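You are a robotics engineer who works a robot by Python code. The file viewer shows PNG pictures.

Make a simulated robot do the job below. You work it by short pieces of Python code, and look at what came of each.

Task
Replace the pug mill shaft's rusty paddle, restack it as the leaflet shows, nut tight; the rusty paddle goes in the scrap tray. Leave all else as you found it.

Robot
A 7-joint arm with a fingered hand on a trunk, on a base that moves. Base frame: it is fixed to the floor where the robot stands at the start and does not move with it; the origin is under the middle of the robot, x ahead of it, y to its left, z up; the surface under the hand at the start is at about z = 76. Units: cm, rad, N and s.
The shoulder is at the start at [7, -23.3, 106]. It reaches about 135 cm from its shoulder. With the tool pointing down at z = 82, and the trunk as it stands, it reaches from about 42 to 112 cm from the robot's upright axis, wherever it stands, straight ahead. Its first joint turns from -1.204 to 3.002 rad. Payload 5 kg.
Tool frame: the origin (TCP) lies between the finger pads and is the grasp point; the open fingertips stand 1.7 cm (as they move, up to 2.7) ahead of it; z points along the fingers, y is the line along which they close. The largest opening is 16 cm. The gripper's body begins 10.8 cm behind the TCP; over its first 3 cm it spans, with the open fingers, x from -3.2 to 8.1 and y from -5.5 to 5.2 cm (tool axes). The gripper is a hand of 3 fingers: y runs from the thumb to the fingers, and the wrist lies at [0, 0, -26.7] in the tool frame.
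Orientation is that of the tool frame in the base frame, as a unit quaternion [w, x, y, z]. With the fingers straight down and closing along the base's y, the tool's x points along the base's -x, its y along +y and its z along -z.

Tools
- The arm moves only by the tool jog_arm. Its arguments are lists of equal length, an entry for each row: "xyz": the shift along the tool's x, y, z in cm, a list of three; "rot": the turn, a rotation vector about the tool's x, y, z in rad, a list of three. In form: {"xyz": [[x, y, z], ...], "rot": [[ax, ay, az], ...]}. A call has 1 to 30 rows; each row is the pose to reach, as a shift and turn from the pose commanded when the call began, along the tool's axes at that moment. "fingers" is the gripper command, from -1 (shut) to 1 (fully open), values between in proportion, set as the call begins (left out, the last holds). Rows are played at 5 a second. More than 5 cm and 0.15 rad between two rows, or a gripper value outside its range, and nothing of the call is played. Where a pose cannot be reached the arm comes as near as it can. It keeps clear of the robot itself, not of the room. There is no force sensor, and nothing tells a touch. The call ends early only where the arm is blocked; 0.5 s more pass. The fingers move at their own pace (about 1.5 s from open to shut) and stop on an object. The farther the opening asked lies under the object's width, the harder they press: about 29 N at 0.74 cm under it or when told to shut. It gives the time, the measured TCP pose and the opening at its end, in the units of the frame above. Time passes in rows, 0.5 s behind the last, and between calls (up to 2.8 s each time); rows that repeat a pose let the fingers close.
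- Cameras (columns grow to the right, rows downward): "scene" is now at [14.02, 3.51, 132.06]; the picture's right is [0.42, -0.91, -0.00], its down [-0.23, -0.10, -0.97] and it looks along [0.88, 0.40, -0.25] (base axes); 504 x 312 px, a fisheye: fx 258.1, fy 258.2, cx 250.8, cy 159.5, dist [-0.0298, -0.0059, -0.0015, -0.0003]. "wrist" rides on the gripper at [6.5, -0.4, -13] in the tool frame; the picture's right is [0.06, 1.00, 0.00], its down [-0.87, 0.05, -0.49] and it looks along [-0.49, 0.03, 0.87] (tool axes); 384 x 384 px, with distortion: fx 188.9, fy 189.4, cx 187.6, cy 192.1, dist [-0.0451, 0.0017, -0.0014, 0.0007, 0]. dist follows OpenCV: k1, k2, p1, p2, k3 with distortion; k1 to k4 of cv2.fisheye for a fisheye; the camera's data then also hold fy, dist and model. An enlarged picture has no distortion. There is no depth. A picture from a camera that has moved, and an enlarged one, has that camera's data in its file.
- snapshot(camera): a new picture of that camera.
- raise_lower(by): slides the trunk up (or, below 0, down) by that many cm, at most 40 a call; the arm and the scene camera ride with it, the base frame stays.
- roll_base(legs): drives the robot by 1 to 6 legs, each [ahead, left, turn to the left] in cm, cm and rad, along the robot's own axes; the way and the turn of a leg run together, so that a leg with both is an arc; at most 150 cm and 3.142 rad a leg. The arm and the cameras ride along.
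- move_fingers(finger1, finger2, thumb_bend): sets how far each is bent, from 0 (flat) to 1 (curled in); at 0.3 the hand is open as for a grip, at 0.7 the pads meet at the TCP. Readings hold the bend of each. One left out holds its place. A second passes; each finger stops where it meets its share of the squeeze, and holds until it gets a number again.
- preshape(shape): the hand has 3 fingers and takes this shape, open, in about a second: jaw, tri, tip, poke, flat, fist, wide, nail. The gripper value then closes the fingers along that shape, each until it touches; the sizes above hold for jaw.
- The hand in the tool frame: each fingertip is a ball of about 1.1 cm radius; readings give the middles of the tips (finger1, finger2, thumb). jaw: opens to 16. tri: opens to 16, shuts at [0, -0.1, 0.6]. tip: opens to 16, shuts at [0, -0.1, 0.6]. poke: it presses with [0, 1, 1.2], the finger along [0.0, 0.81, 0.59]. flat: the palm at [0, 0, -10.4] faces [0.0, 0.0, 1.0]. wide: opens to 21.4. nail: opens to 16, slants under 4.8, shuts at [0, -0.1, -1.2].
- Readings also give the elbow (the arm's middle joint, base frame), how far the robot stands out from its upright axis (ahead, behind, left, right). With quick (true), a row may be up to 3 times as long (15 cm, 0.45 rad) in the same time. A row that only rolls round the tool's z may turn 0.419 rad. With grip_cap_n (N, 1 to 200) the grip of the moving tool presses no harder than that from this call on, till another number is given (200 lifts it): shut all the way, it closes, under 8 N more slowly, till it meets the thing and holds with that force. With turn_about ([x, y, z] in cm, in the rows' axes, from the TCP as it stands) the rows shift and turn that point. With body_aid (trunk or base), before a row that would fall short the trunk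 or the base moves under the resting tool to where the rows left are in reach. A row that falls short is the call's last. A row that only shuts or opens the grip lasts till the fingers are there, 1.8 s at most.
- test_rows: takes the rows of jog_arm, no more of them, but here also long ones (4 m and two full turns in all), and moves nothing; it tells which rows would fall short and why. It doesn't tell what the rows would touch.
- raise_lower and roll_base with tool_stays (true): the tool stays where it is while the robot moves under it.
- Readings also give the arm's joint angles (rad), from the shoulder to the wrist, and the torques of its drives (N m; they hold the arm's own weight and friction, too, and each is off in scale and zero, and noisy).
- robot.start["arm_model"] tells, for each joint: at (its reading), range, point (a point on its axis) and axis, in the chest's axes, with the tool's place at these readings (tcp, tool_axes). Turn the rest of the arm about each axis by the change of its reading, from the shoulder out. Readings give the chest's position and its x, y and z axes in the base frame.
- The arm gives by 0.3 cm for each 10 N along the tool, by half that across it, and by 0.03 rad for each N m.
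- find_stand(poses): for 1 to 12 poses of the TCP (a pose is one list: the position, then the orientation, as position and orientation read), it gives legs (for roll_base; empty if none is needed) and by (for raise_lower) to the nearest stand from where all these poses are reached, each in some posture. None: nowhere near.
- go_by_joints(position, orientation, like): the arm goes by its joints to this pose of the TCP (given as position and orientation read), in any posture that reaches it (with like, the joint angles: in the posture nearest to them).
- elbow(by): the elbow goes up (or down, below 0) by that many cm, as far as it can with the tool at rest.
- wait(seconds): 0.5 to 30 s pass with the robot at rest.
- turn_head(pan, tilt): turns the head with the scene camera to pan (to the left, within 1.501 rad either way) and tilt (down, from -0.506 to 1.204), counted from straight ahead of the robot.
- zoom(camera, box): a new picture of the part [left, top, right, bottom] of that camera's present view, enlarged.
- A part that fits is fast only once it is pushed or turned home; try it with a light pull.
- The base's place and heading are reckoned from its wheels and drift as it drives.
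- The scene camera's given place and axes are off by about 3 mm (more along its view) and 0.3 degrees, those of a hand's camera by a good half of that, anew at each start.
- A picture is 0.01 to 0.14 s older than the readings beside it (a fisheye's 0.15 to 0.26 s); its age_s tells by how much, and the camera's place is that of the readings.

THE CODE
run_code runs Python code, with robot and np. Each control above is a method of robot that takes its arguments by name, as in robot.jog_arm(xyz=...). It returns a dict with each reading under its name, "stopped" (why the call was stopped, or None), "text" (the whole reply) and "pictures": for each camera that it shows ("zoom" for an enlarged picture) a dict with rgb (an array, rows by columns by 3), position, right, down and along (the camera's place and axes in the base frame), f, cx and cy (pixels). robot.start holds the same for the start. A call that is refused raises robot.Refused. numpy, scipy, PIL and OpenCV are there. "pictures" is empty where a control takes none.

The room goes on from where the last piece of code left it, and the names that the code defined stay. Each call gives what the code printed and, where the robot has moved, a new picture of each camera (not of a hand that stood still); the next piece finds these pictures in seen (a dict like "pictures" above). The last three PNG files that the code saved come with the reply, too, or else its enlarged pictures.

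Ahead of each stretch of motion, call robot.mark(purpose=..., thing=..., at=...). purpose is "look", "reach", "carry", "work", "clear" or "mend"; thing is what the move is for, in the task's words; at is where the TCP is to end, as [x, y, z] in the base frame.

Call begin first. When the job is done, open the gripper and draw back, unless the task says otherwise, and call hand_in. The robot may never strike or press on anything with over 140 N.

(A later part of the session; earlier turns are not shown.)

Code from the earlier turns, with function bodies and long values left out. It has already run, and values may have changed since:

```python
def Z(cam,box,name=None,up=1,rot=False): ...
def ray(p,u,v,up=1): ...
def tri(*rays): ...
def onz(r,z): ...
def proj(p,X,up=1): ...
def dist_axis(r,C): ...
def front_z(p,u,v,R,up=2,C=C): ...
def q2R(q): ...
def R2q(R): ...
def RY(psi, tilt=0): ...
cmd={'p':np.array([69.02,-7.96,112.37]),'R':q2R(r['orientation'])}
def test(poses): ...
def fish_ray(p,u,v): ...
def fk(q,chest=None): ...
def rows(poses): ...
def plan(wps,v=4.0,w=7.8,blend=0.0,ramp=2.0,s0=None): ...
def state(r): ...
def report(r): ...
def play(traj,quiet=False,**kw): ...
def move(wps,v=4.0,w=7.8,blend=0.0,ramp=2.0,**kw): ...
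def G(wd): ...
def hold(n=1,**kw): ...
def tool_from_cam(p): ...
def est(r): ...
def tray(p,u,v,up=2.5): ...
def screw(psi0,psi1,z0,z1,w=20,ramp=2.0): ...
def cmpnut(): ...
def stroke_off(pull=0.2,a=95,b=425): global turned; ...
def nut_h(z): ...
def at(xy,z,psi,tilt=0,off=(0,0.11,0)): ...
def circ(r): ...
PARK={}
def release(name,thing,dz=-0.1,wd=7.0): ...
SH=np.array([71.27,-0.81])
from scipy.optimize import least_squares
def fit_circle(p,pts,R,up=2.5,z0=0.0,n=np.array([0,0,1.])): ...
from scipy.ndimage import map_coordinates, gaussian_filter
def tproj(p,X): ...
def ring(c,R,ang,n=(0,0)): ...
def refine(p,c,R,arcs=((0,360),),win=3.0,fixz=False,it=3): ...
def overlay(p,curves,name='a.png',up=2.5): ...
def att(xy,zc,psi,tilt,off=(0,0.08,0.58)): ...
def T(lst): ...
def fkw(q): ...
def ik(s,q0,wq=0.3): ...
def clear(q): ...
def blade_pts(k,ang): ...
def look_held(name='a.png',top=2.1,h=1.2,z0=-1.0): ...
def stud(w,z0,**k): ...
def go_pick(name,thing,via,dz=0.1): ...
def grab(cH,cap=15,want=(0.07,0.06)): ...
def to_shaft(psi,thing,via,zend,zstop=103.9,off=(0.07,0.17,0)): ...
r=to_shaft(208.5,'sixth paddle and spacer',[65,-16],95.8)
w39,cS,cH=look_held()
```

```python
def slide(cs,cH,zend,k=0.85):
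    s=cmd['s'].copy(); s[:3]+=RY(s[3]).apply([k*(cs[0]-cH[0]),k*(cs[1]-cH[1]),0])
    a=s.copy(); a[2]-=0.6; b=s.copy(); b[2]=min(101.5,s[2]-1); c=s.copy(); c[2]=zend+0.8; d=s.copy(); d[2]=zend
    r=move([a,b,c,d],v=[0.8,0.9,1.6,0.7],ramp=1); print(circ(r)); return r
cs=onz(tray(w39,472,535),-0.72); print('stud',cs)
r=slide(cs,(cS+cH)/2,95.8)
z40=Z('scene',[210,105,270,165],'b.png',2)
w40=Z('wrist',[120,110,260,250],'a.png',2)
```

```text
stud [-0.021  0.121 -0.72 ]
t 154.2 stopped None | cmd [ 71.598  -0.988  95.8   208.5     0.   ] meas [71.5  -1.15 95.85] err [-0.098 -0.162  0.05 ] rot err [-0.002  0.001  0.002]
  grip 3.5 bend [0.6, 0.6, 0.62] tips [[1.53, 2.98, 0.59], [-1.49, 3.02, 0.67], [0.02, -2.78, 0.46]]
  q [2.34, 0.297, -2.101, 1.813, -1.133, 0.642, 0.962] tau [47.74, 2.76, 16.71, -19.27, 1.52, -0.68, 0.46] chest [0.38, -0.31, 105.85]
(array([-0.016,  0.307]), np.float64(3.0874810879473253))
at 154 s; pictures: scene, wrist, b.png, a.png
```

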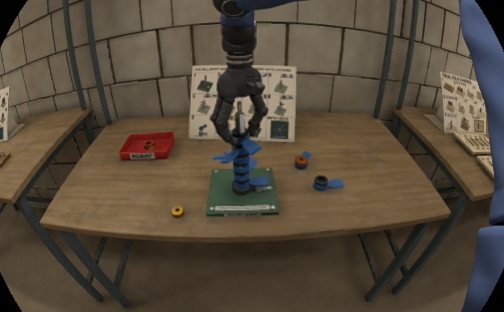

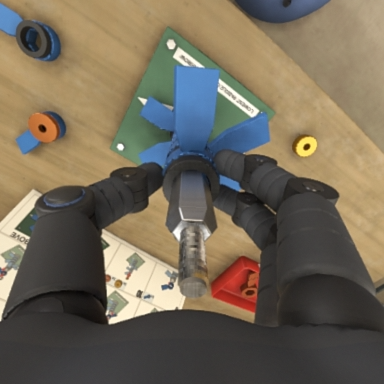

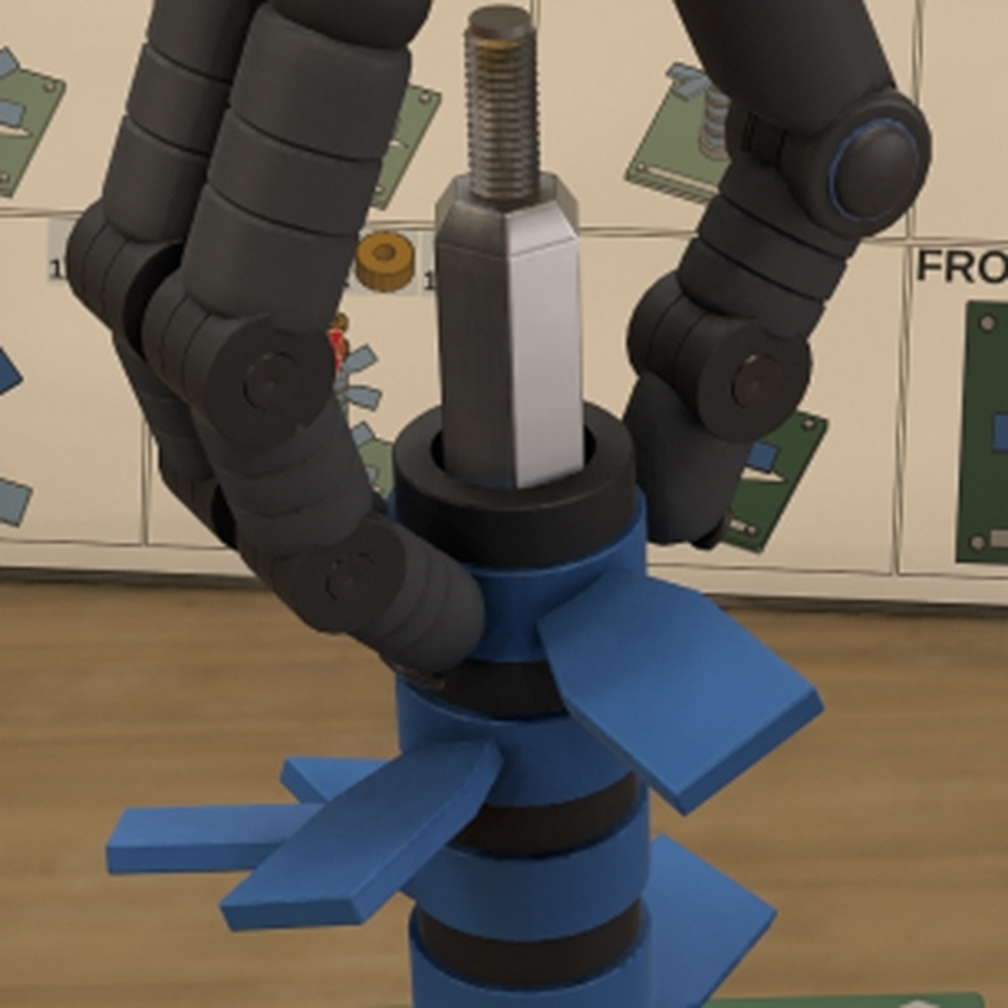

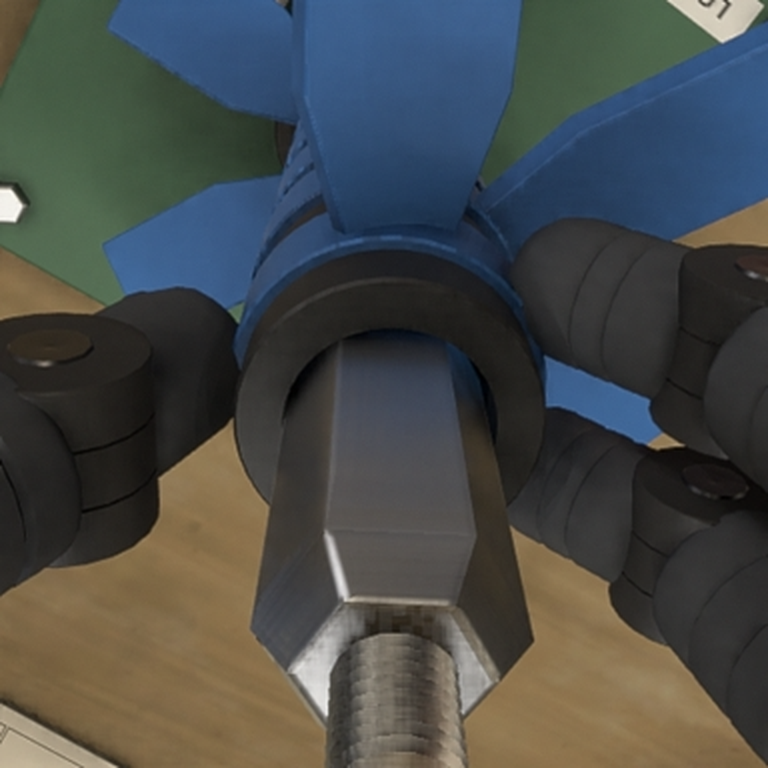

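```python
r=release('x','sixth paddle and spacer',dz=0)
r=go_pick('P7','seventh paddle and spacer',[72,-19])
w41,cS,cH=look_held()
z41=Z('scene',[205,95,285,175],'b.png',2)
```

```text
t 159.7 stopped None | cmd [ 72.  -25.   77.8 268.7   0. ] meas [ 71.97 -24.95  77.96] err [-0.03  0.05  0.16] rot err [-0.001  0.004 -0.003]
  grip 7.04 bend [0.52, 0.52, 0.52] tips [[1.53, 4.6, 0.69], [-1.52, 4.47, 0.69], [-0.01, -4.67, 0.48]]
  q [2.129, 0.688, -2.197, 1.948, -1.19, 0.302, -0.363] tau [45.54, -7.29, 16.91, -11.4, 0.33, 0.49, 0.42] chest [0.46, -0.44, 106.03]
top ring [ 0.293 -0.018 -1.06 ] 0.005 hub [ 0.256 -0.005  0.14 ] 0.005
at 160 s; pictures: scene, wrist, a.png, b.png
```

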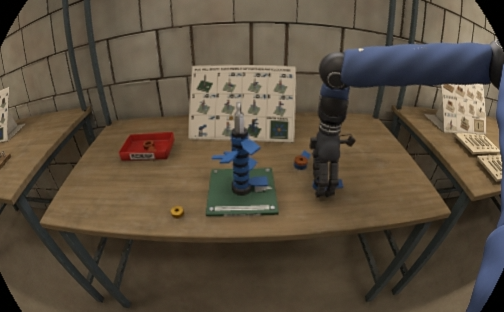

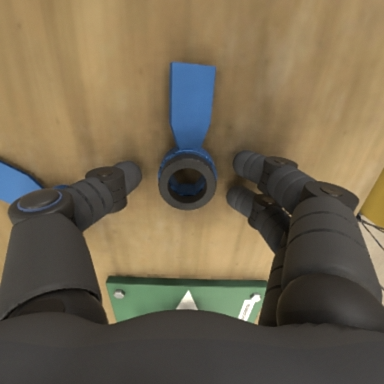

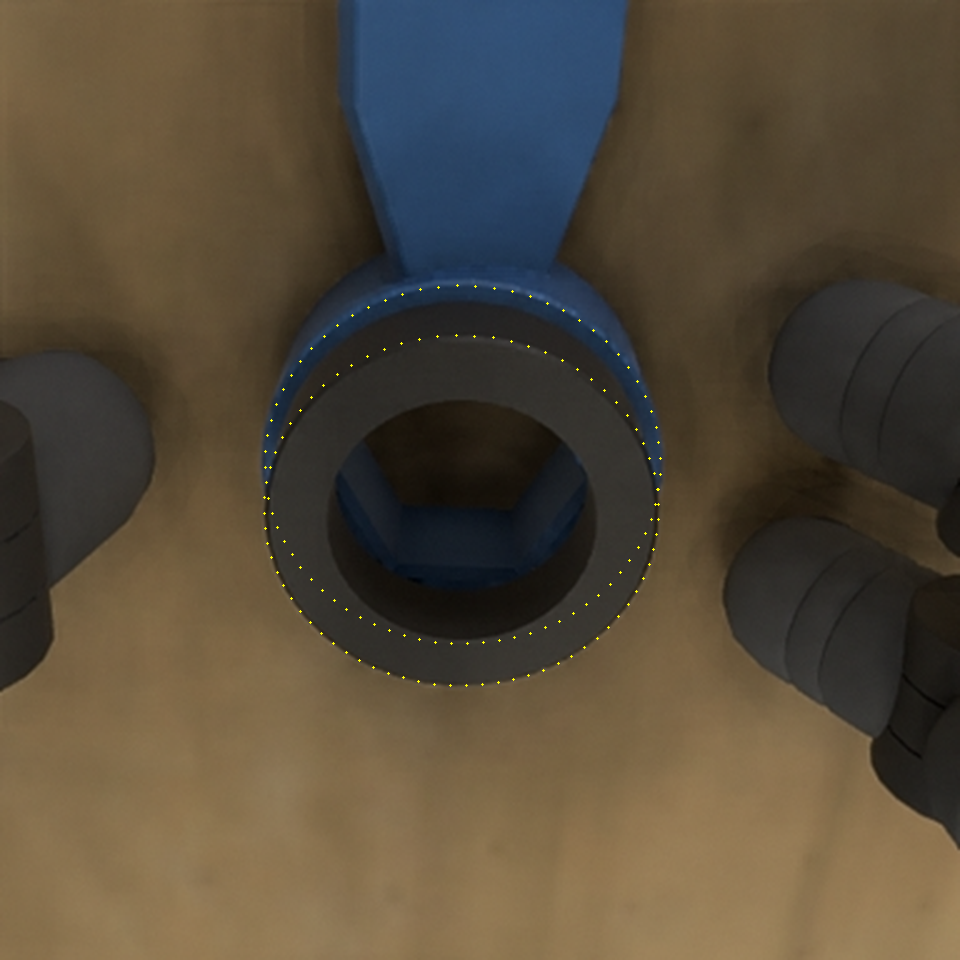

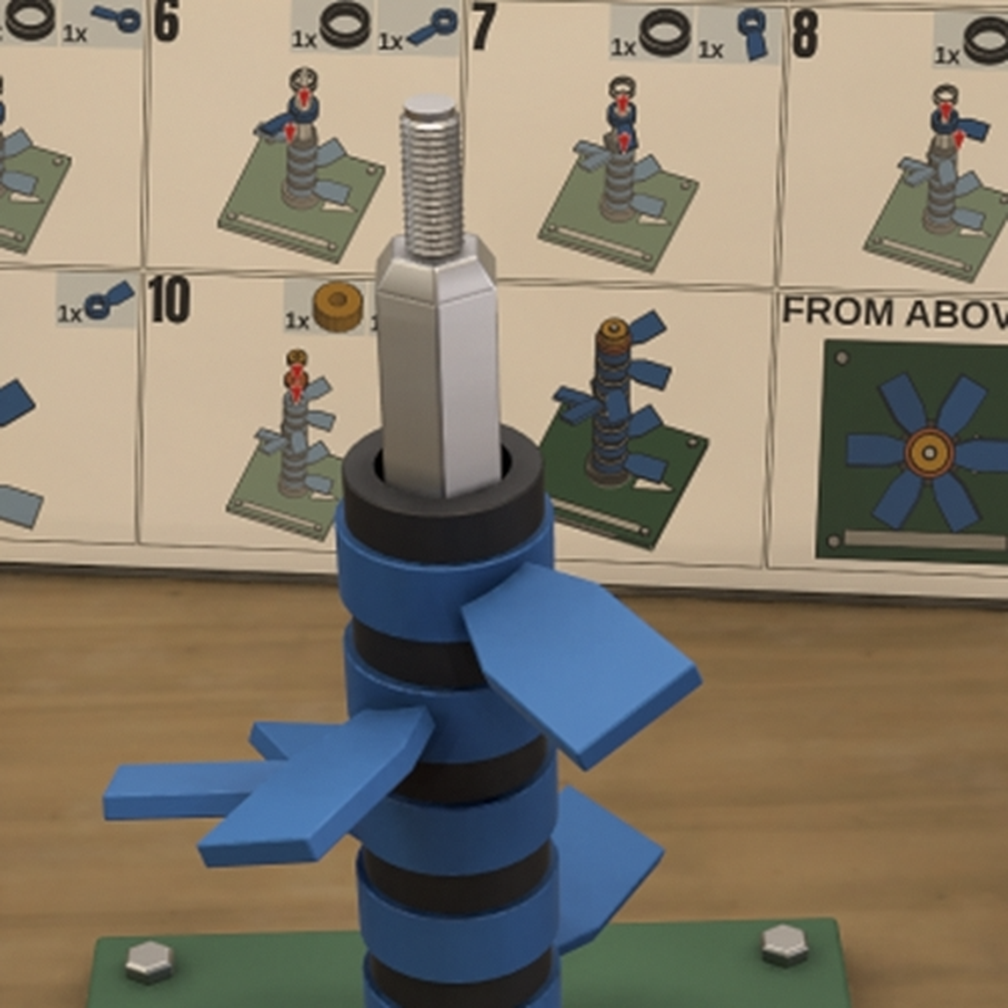

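```python
r=grab(cH,want=(0.1,0.0))
if r['grip_width']>4.2: r=play([cmd['s']])
w42,cS,cH=look_held('c.png')
assert 3.3<r['grip_width']<4.1 and np.abs(cH[:2]).max()<0.4
r=to_shaft(268.6,'seventh paddle and spacer',[72,-19],98.8,off=(cH[0]+0.02,cH[1]+0.08,0))
w43,cS,cH=look_held()
```

```text
t 161.2 stopped None | cmd [ 72.001 -25.156  77.8   268.7     0.   ] meas [ 72.02 -25.26  77.83] err [ 0.019 -0.104  0.03 ] rot err [ 0.     0.    -0.003]
  grip 3.88 bend [0.6, 0.6, 0.6] tips [[1.54, 3.08, 0.62], [-1.51, 2.98, 0.59], [0.07, -3.2, 0.51]]
  q [2.131, 0.693, -2.199, 1.953, -1.189, 0.295, -0.363] tau [44.42, -8.48, 16.77, -13.32, 0.06, 0.07, 0.47] chest [0.45, -0.45, 106.02]
(array([0.111, 0.102]), np.float64(3.3027068313604886))
top ring [-0.002  0.056 -0.864] 0.01 hub [0.045 0.07  0.336] 0.007
t 165.3 stopped None | cmd [ 71.421  -0.748 103.9   268.6     0.   ] meas [ 71.43  -0.85 103.8 ] err [ 0.009 -0.102 -0.1  ] rot err [-0.    -0.003 -0.001]
  grip 3.78 bend [0.61, 0.6, 0.61] tips [[1.52, 2.77, 0.56], [-1.51, 2.98, 0.59], [0.01, -2.93, 0.33]]
  q [2.428, 0.283, -2.084, 1.749, -1.203, 0.756, -0.154] tau [46.87, 4.12, 15.48, -19.65, 0.03, 0.35, 0.41] chest [0.42, -0.36, 105.97]
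(array([-0.182,  0.171]), np.float64(3.1069432797109853))
top ring [ 0.137  0.143 -1.019] 0.023 hub [0.149 0.127 0.181] 0.008
at 165 s; pictures: scene, wrist, c.png, a.png
```

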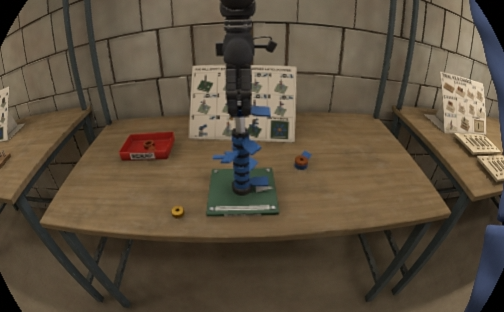

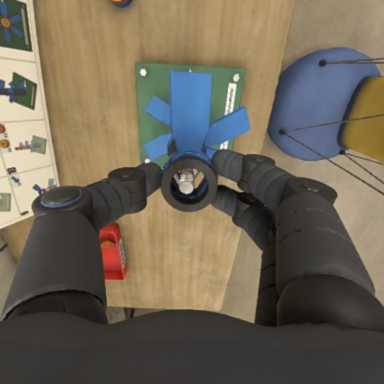

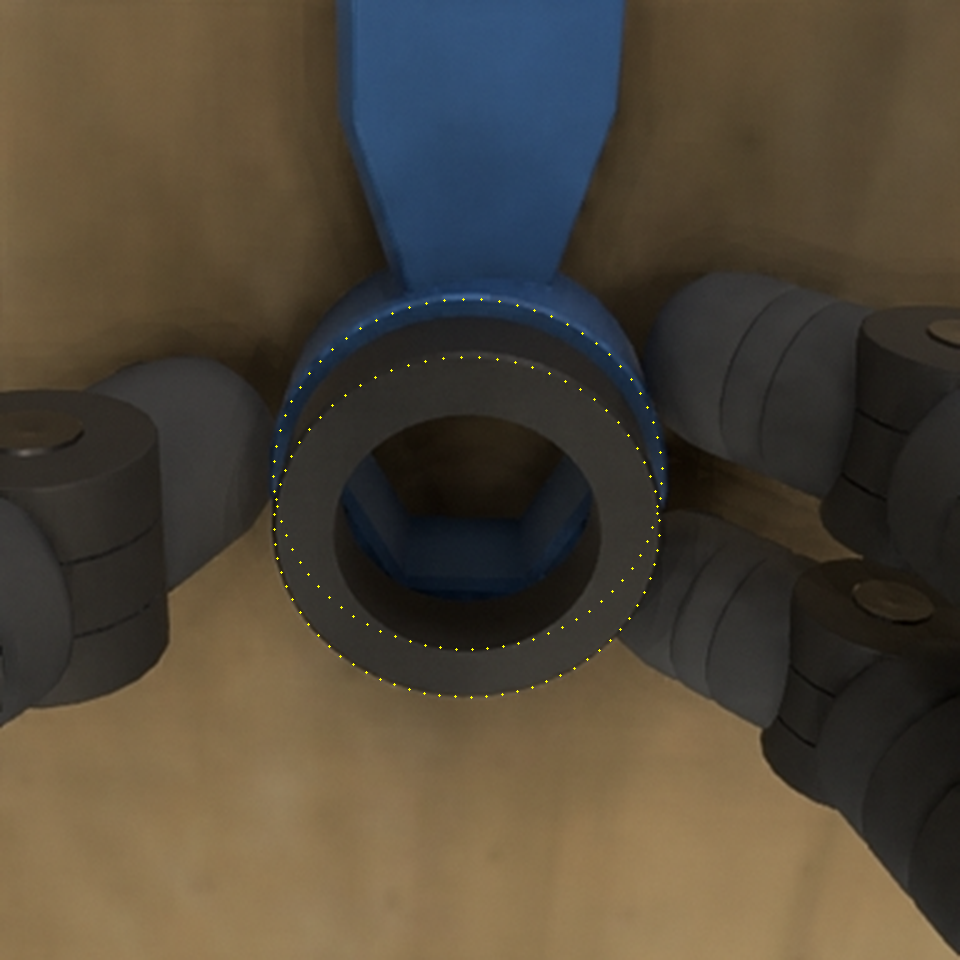

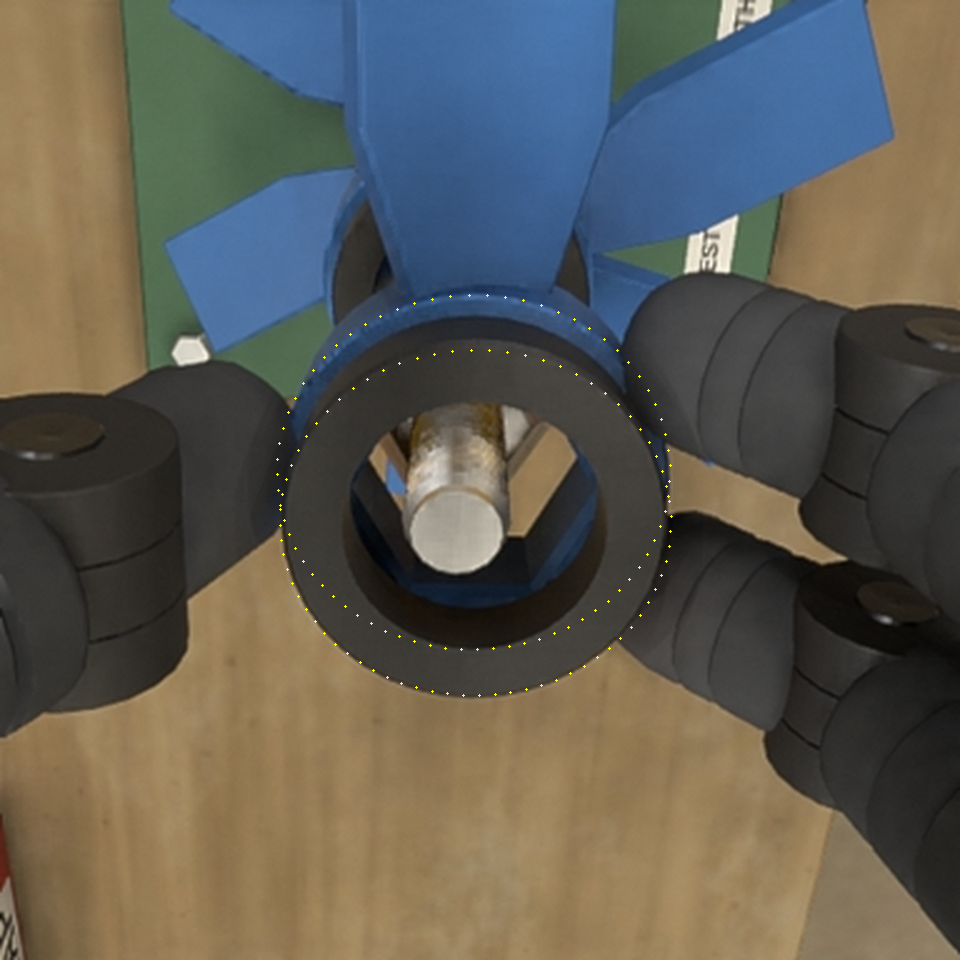

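```python
z43=Z('scene',[215,80,280,140],'b.png',2)
def fit_tilt(p,c,R,win=7):
    im=gaussian_filter(p['rgb'].astype(float),(0.7,0.7,0)); x=np.r_[c,0,0]; ang=np.arange(0,360,4.)
    for k in range(4):
        P=tproj(p,ring(x[:3],R,ang,x[3:])); N=tproj(p,ring(x[:3],R+0.05,ang,x[3:]))-P; N/=np.linalg.norm(N,axis=1)[:,None]
        s=np.arange(-win,win+.01,0.25); E=[]
        for q,nn in zip(P,N):
            pts=q+s[:,None]*nn
            g=sum((map_coordinates(im[...,ch],[(pts+.5*nn)[:,1],(pts+.5*nn)[:,0]],order=1)-map_coordinates(im[...,ch],[(pts-.5*nn)[:,1],(pts-.5*nn)[:,0]],order=1))**2 for ch in range(3))
            E.append(pts[np.argmax(g)])
        rs=[tray(p,u,v,1) for u,v in E]; O=np.array([o for o,d in rs]); D=np.array([d for o,d in rs])
        def f(x):
            n=np.array([-x[3],-x[4],1]); X=O+D*(((x[:3]-O)@n)/(D@n))[:,None]; return np.linalg.norm(X-x[:3],axis=1)-R
        sol=least_squares(f,x,loss='cauchy',f_scale=0.015); x=sol.x; win=max(2,win*0.7)
    return x,np.median(np.abs(sol.fun))
for nm,ww,c in (('P7 now',w43,[0.2,0.14,-1.02]),('P7 table',w41,[0.29,0,-1.06]),('P6',w39,[0.13,0.26,-1.05])):
    x,e=fit_tilt(ww,np.array(c),1.44); print(nm,x,np.degrees(x[3:]),e)
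```

```text
P7 now [ 0.11   0.138 -0.866  0.103  0.006] [5.914 0.33 ] 0.006496750400488915
P7 table [ 0.26  -0.013 -1.046  0.007  0.005] [0.422 0.308] 0.00407629304369983
P6 [ 0.129  0.28  -1.025  0.04   0.004] [2.286 0.246] 0.005003206058224574
at 165 s; pictures: b.png
```

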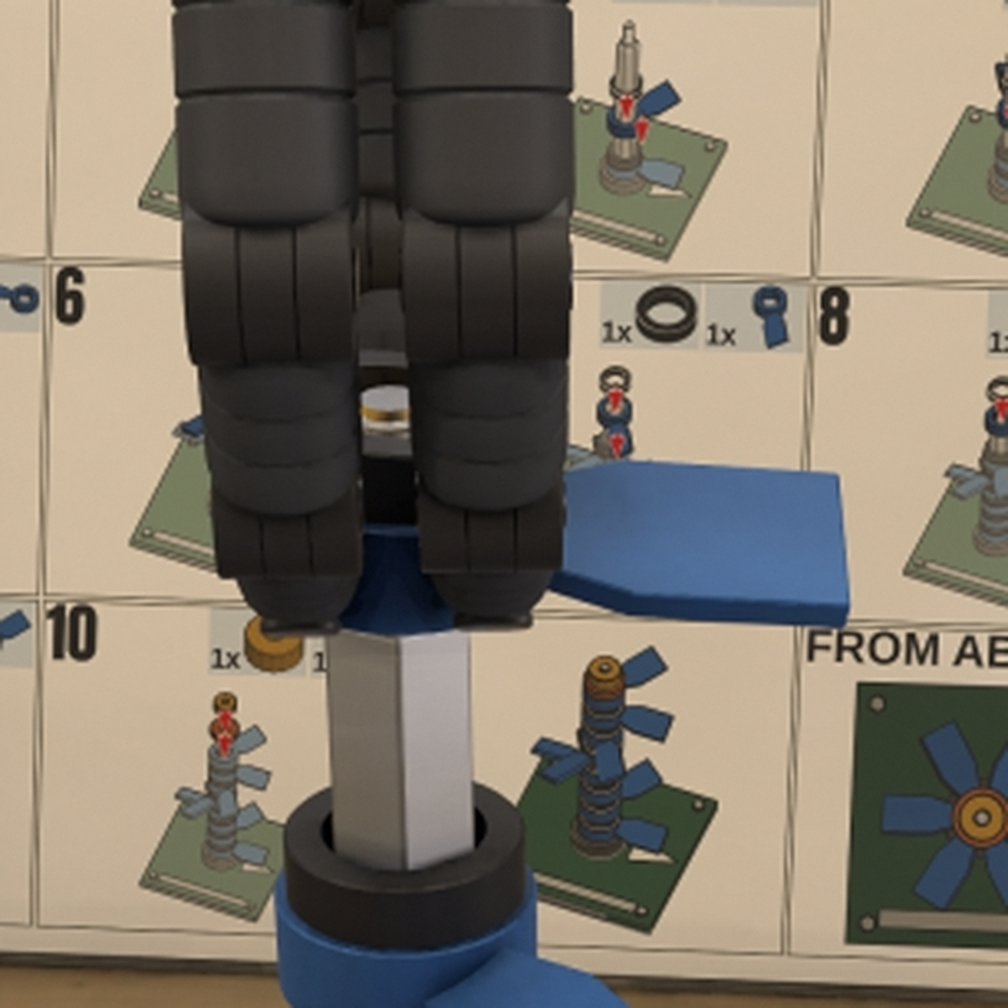

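```python
cs=onz(tray(w43,456,531),-0.82); print('stud',cs)
hc=np.array([-0.07,0.13,1.22])
R0=RY(268.6); axis=cmd['p']+R0.apply([cs[0],cs[1]+0.02,0]); zc0=cmd['p'][2]-hc[2]
wp=[att(axis,z,268.6,-5,off=hc) for z in (zc0-0.1,100.3,98.6,97.75)]
print(np.array(wp))
r=move(wp,v=[0.8,0.9,1.4,0.7],w=3,ramp=1); print(circ(r))
z44=Z('scene',[210,95,280,165],'b.png',2)
w44=Z('wrist',[120,110,260,250],'a.png',2)
```

```text
stud [ 0.072 -0.061 -0.82 ]
[[ 71.591  -0.788 103.801 268.6    -5.   ]
 [ 71.591  -0.788 101.521 268.6    -5.   ]
 [ 71.591  -0.788  99.821 268.6    -5.   ]
 [ 71.591  -0.788  98.971 268.6    -5.   ]]
t 167.2 stopped None | cmd [ 71.591  -0.788  98.971 268.6    -5.   ] meas [71.66 -0.94 99.09] err [ 0.069 -0.152  0.119] rot err [-0.002  0.003 -0.003]
  grip 3.75 bend [0.61, 0.6, 0.61] tips [[1.52, 2.77, 0.56], [-1.51, 2.98, 0.59], [0.01, -2.93, 0.33]]
  q [2.389, 0.227, -2.119, 1.758, -1.215, 0.709, -0.14] tau [47.82, 6.02, 14.11, -19.57, 0.07, 0.18, 0.49] chest [0.42, -0.35, 105.98]
(array([-0.182,  0.171]), np.float64(3.1069432797109853))
at 167 s; pictures: scene, wrist, b.png, a.png
```

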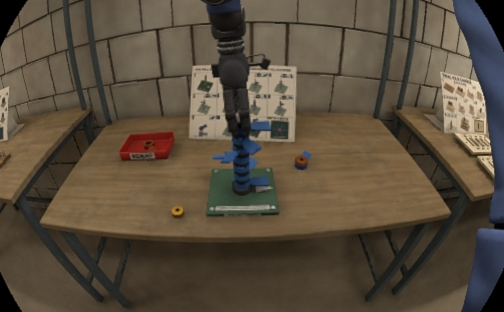

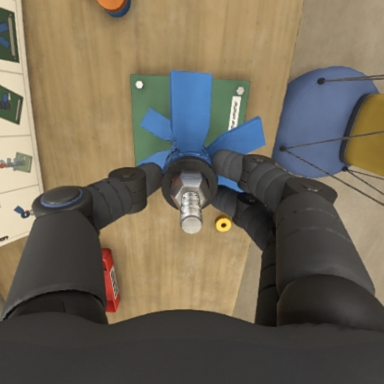

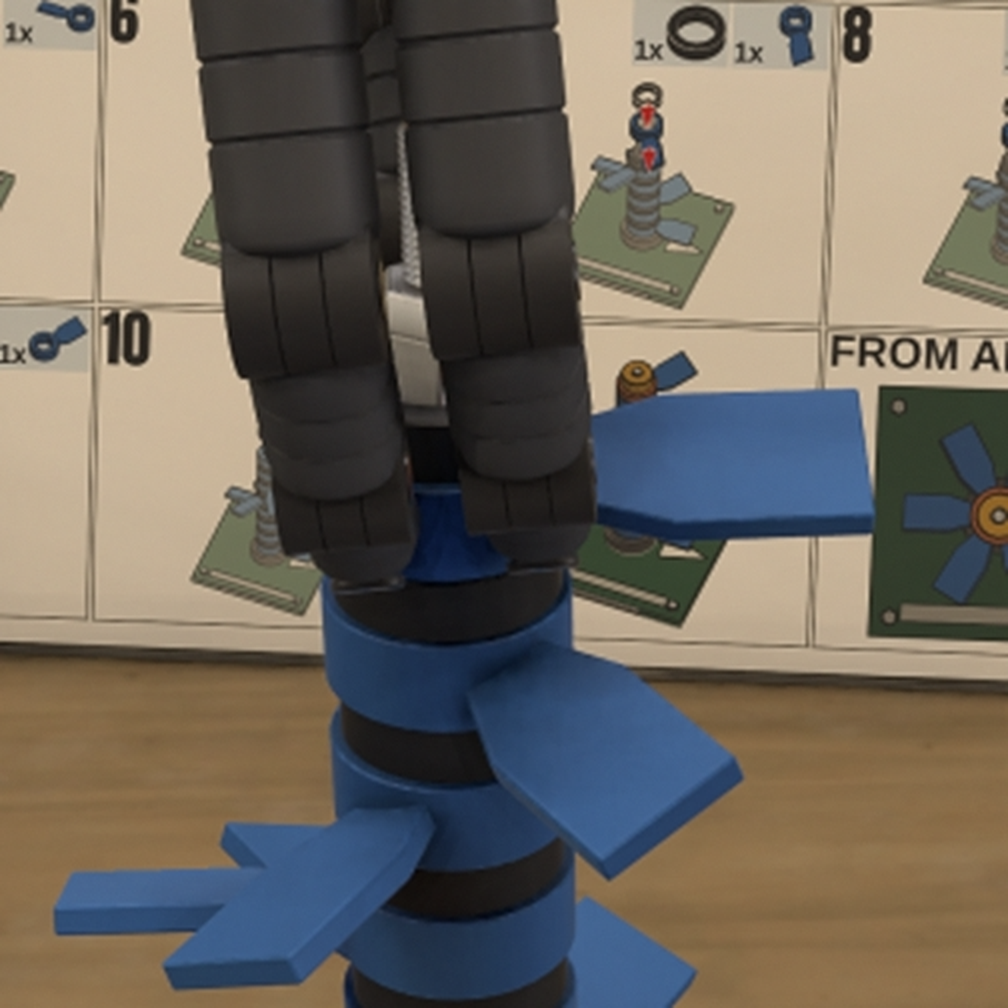

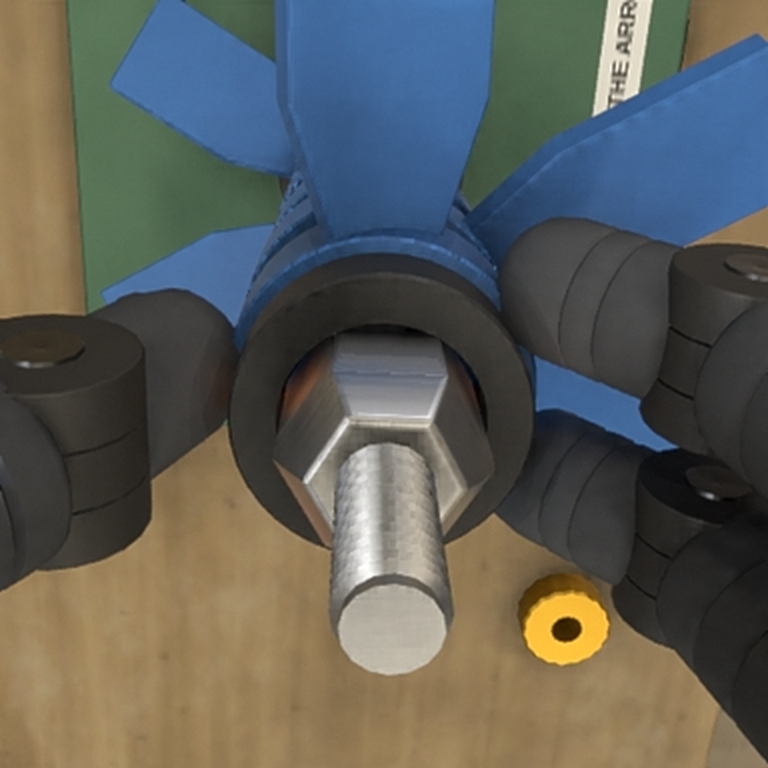

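```python
r=release('x','seventh paddle and spacer',dz=0)
r=go_pick('P8','top paddle and washer',[80,-16],dz=0.05)
w45,cS,cH=look_held(top=2.3,h=1.0)
z45=Z('scene',[205,95,285,175],'b.png',2)
```

```text
t 172.4 stopped None | cmd [ 83.   -21.    77.73 328.7    0.  ] meas [ 83.23 -20.99  77.78] err [0.23 0.01 0.05] rot err [-0.006  0.002 -0.   ]
  grip 6.96 bend [0.53, 0.53, 0.53] tips [[1.52, 4.52, 0.58], [-1.48, 4.6, 0.6], [0.0, -4.67, 0.44]]
  q [2.079, 0.506, -2.232, 1.651, -1.147, 0.403, -1.513] tau [49.47, -4.41, 15.12, -13.59, 0.26, 0.76, 0.58] chest [0.47, -0.28, 105.79]
top ring [-0.064  0.063 -0.833] 0.015 hub [-0.061  0.036  0.167] 0.011
at 172 s; pictures: scene, wrist, a.png, b.png
```

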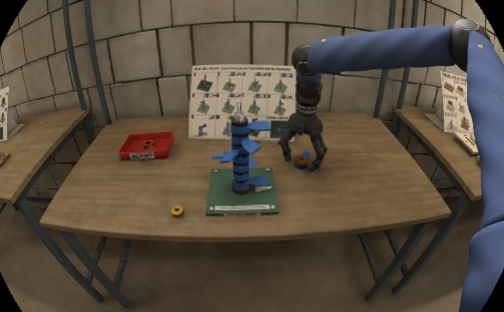

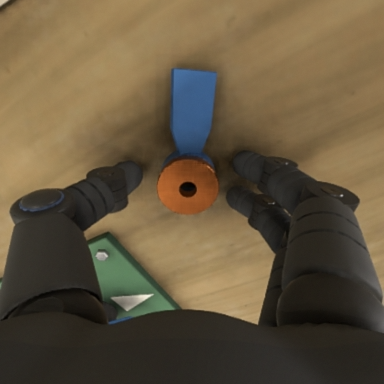

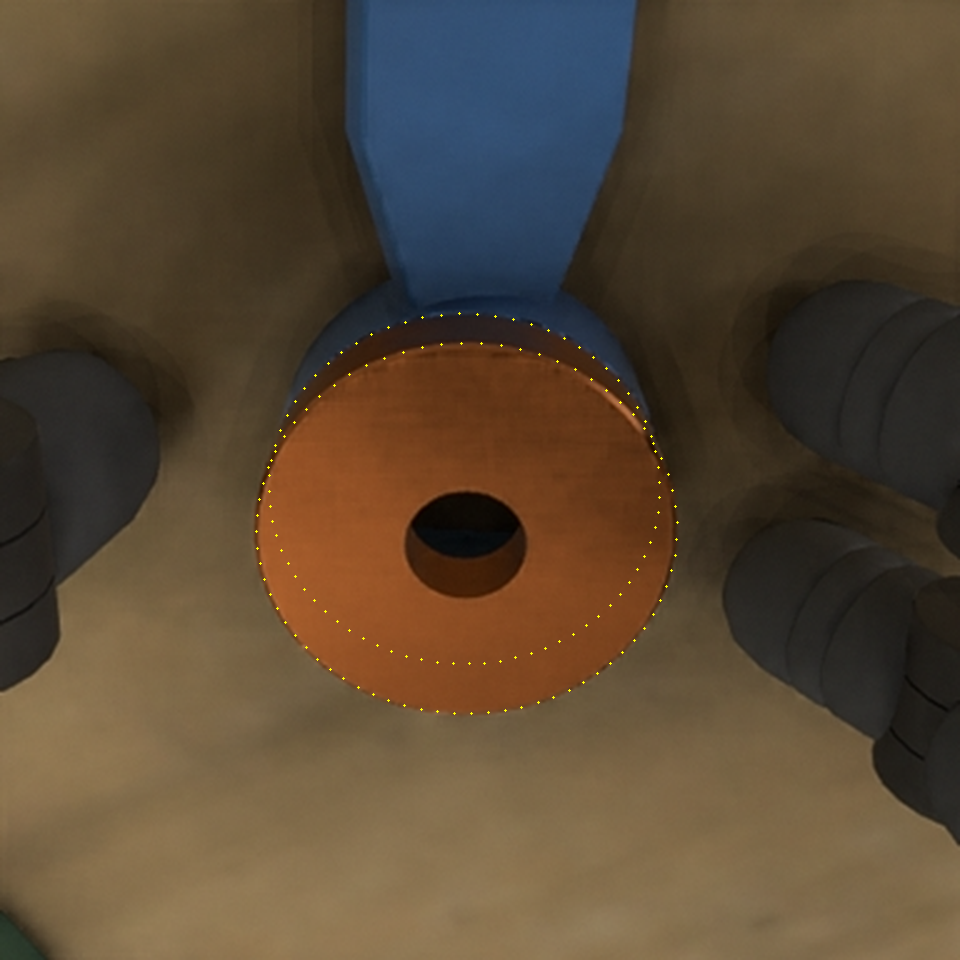

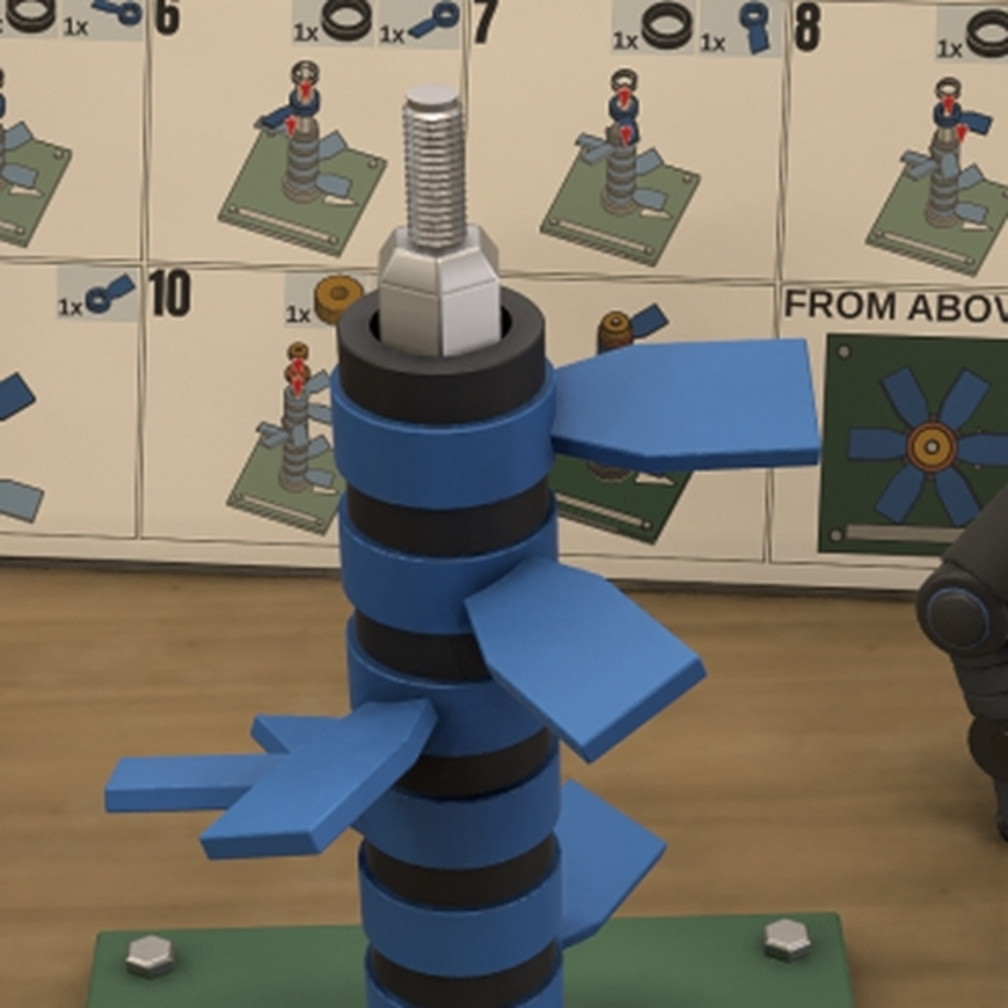

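```python
r=play([cmd['s']],fingers=-1,grip_cap_n=15); print(circ(r))
w46,cS,cH=look_held('c.png',top=2.3,h=1.0)
assert 3.3<r['grip_width']<4.1 and np.abs(cH[:2]).max()<0.4
r=to_shaft(328.7,'top paddle and washer',[80,-16],101.8,zstop=105.35,off=(cS[0]+0.03,cS[1]+0.03,0))
w47,cS,cH=look_held(top=2.3,h=1.0)
x,e=fit_tilt(w47,cS,2.3); print(x,np.degrees(x[3:]),e)
w47b=Z('wrist',[157,155,221,219],'b.png',2.5)
z47=Z('scene',[215,80,265,130],'c.png',2)
```

```text
t 173.1 stopped None | cmd [ 83.   -21.    77.73 328.7    0.  ] meas [ 83.24 -20.96  77.8 ] err [0.24 0.04 0.07] rot err [-0.004  0.001 -0.   ]
  grip 5.82 bend [0.55, 0.55, 0.56] tips [[1.45, 4.02, 0.59], [-1.53, 4.03, 0.58], [0.04, -4.1, 0.5]]
  q [2.079, 0.508, -2.232, 1.651, -1.145, 0.403, -1.513] tau [50.04, -2.35, 14.8, -12.69, 0.22, 0.31, 0.43] chest [0.46, -0.28, 105.78]
(array([-0.053,  0.099]), np.float64(4.19963325705535))
top ring [-0.062  0.104 -0.816] 0.013 hub [-0.053  0.078  0.184] 0.012
Traceback (most recent call last):
  File "code63", line 4, in <module>
    assert 3.3<r['grip_width']<4.1 and np.abs(cH[:2]).max()<0.4
           ^^^^^^^^^^^^^^^^^^^^^^^^^^^^^^^^^^^^^^^^^^^^^^^^^^^^
AssertionError
at 173 s; pictures: scene, wrist, c.png
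```

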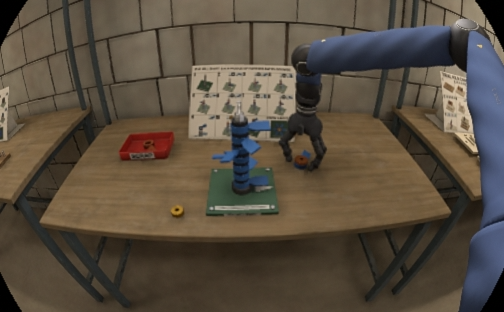

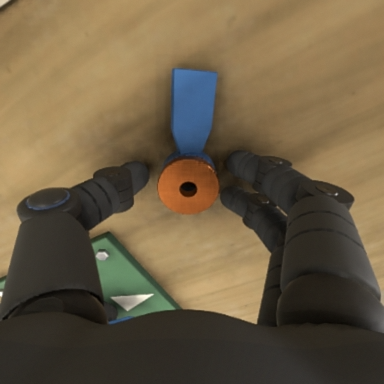

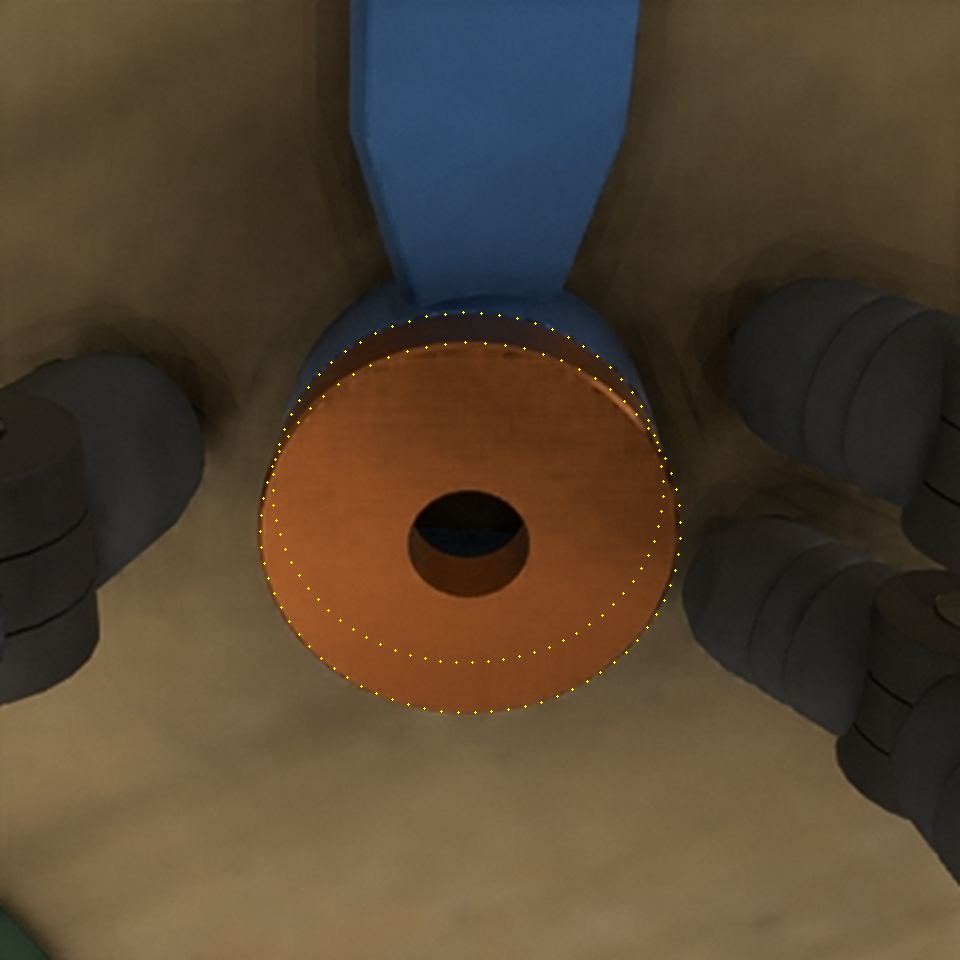

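```python
r=robot.wait(seconds=1.0); report(r); print(circ(r))
w46,cS,cH=look_held('c.png',top=2.3,h=1.0)
assert 3.3<r['grip_width']<4.1 and np.abs(cH[:2]).max()<0.4
r=to_shaft(328.7,'top paddle and washer',[80,-16],101.8,zstop=105.35,off=(cS[0]+0.03,cS[1]+0.03,0))
w47,cS,cH=look_held(top=2.3,h=1.0)
x,e=fit_tilt(w47,cS,2.3); print(x,np.degrees(x[3:]),e)
w47b=Z('wrist',[157,155,221,219],'b.png',2.5)
z47=Z('scene',[215,80,265,130],'c.png',2)
```

```text
t 174.1 stopped None | cmd [ 83.   -21.    77.73 328.7    0.  ] meas [ 83.17 -20.98  77.92] err [0.17 0.02 0.19] rot err [ 0.004 -0.001  0.002]
  grip 3.76 bend [0.6, 0.59, 0.61] tips [[1.5, 2.99, 0.75], [-1.56, 3.11, 0.55], [-0.05, -3.08, 0.57]]
  q [2.079, 0.511, -2.231, 1.653, -1.141, 0.401, -1.513] tau [48.5, -5.54, 14.13, -13.34, -0.22, 0.46, 0.42] chest [0.46, -0.27, 105.78]
(array([-0.143,  0.177]), np.float64(3.257885314469416))
top ring [-0.049  0.162 -0.765] 0.016 hub [-0.049  0.143  0.235] 0.014
t 178.2 stopped None | cmd [ 71.386  -0.655 105.35  328.7     0.   ] meas [ 71.47  -0.58 105.32] err [ 0.084  0.075 -0.03 ] rot err [-0.     0.006 -0.   ]
  grip 3.62 bend [0.61, 0.6, 0.61] tips [[1.5, 2.87, 0.56], [-1.44, 2.99, 0.61], [0.05, -2.91, 0.49]]
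  q [2.456, 0.269, -2.103, 1.73, -1.194, 0.794, -1.215] tau [46.75, 5.19, 14.83, -19.12, 0.17, 0.13, 0.5] chest [0.39, -0.32, 105.95]
(array([-0.082,  0.195]), np.float64(3.107689428370891))
top ring [ 0.05   0.199 -0.941] 0.021 hub [0.028 0.198 0.059] 0.007
[-0.003  0.219 -0.793  0.048  0.025] [2.73  1.413] 0.005902921571594666
at 178 s; pictures: scene, wrist, a.png, b.png, c.png
```

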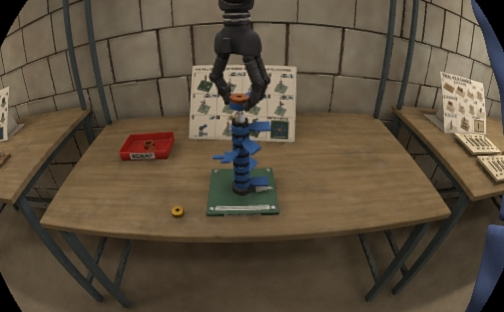

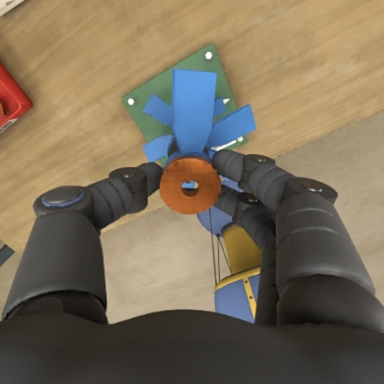

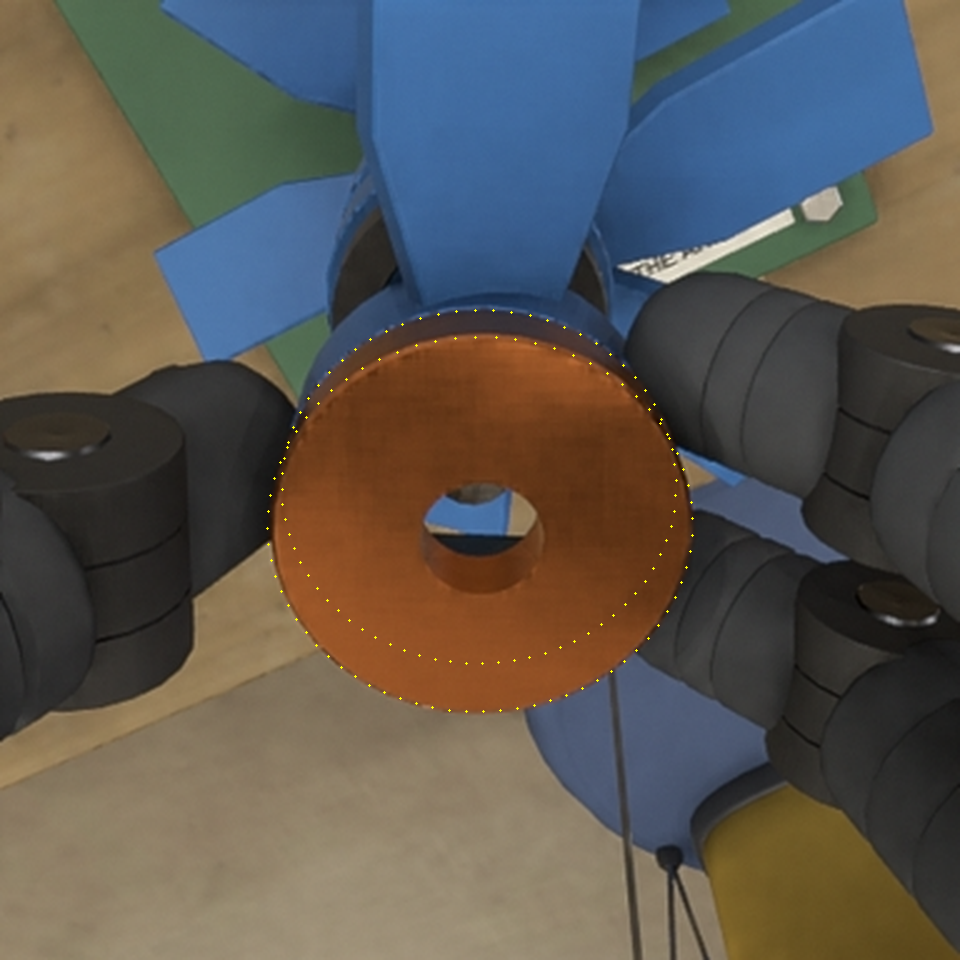

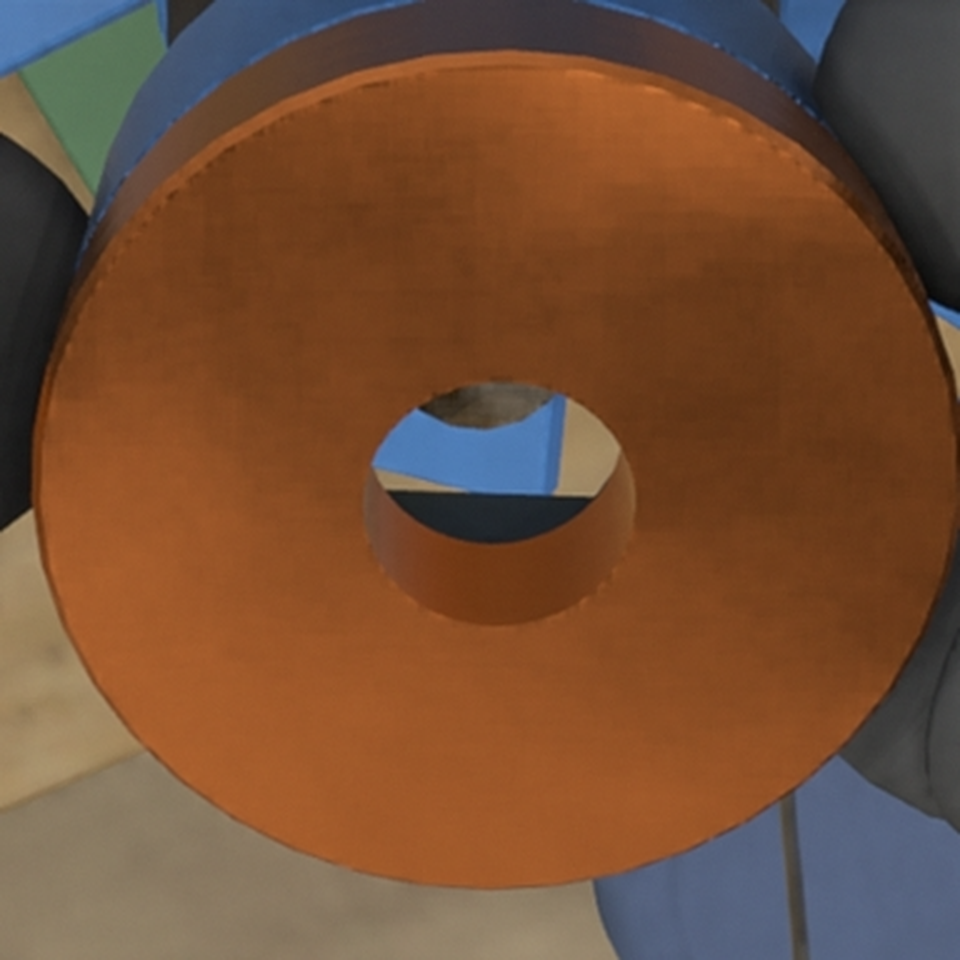

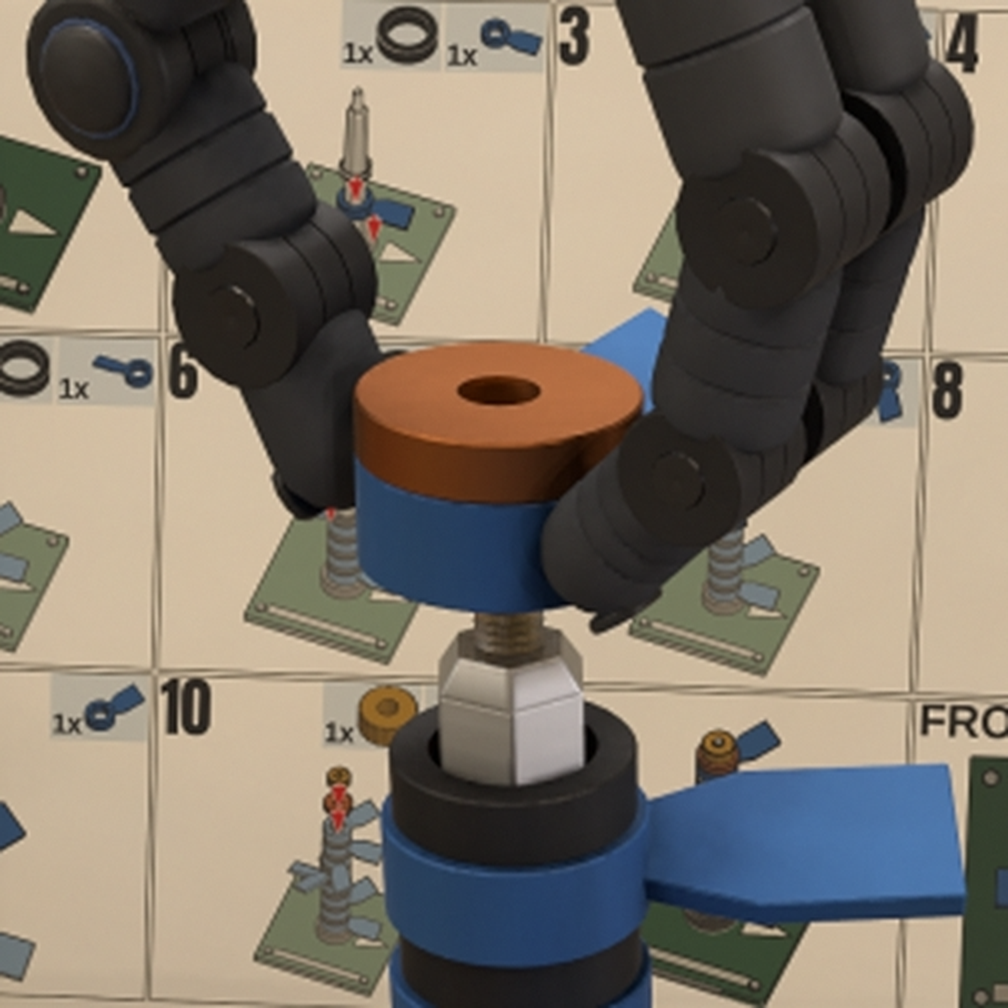

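```python
def fit_fixed(p,pts,R,z,up=2.5,x0=(0,0.1)):
    X=np.array([onz(tray(p,u,v,up),z) for u,v in pts])
    s=least_squares(lambda c:np.linalg.norm(X[:,:2]-c,axis=1)-R,x0); return s.x,np.abs(s.fun).max()
for z in (0.6,0.72,0.85): print('stud',z,fit_fixed(w47b,[(418,408),(450,424),(485,428),(520,419),(552,396)],0.5,z))
print('hole top',fit_fixed(w47b,[(363,503),(499,380),(635,500),(499,625)],0.66,-0.8))
print('hole bot',fit_fixed(w47b,[(372,468),(420,523),(490,543),(560,524),(620,455)],0.66,0.2))
```

```text
stud 0.6 (array([0.181, 0.122]), np.float64(0.0015129751399083902))
stud 0.72 (array([0.119, 0.127]), np.float64(0.002083685362635035))
stud 0.85 (array([0.053, 0.132]), np.float64(0.003112826714334327))
hole top (array([-0.032,  0.229]), np.float64(0.03248408405094694))
hole bot (array([-0.15,  0.22]), np.float64(0.02386663227694319))
at 178 s; pictures: none, as the robot has not moved
```

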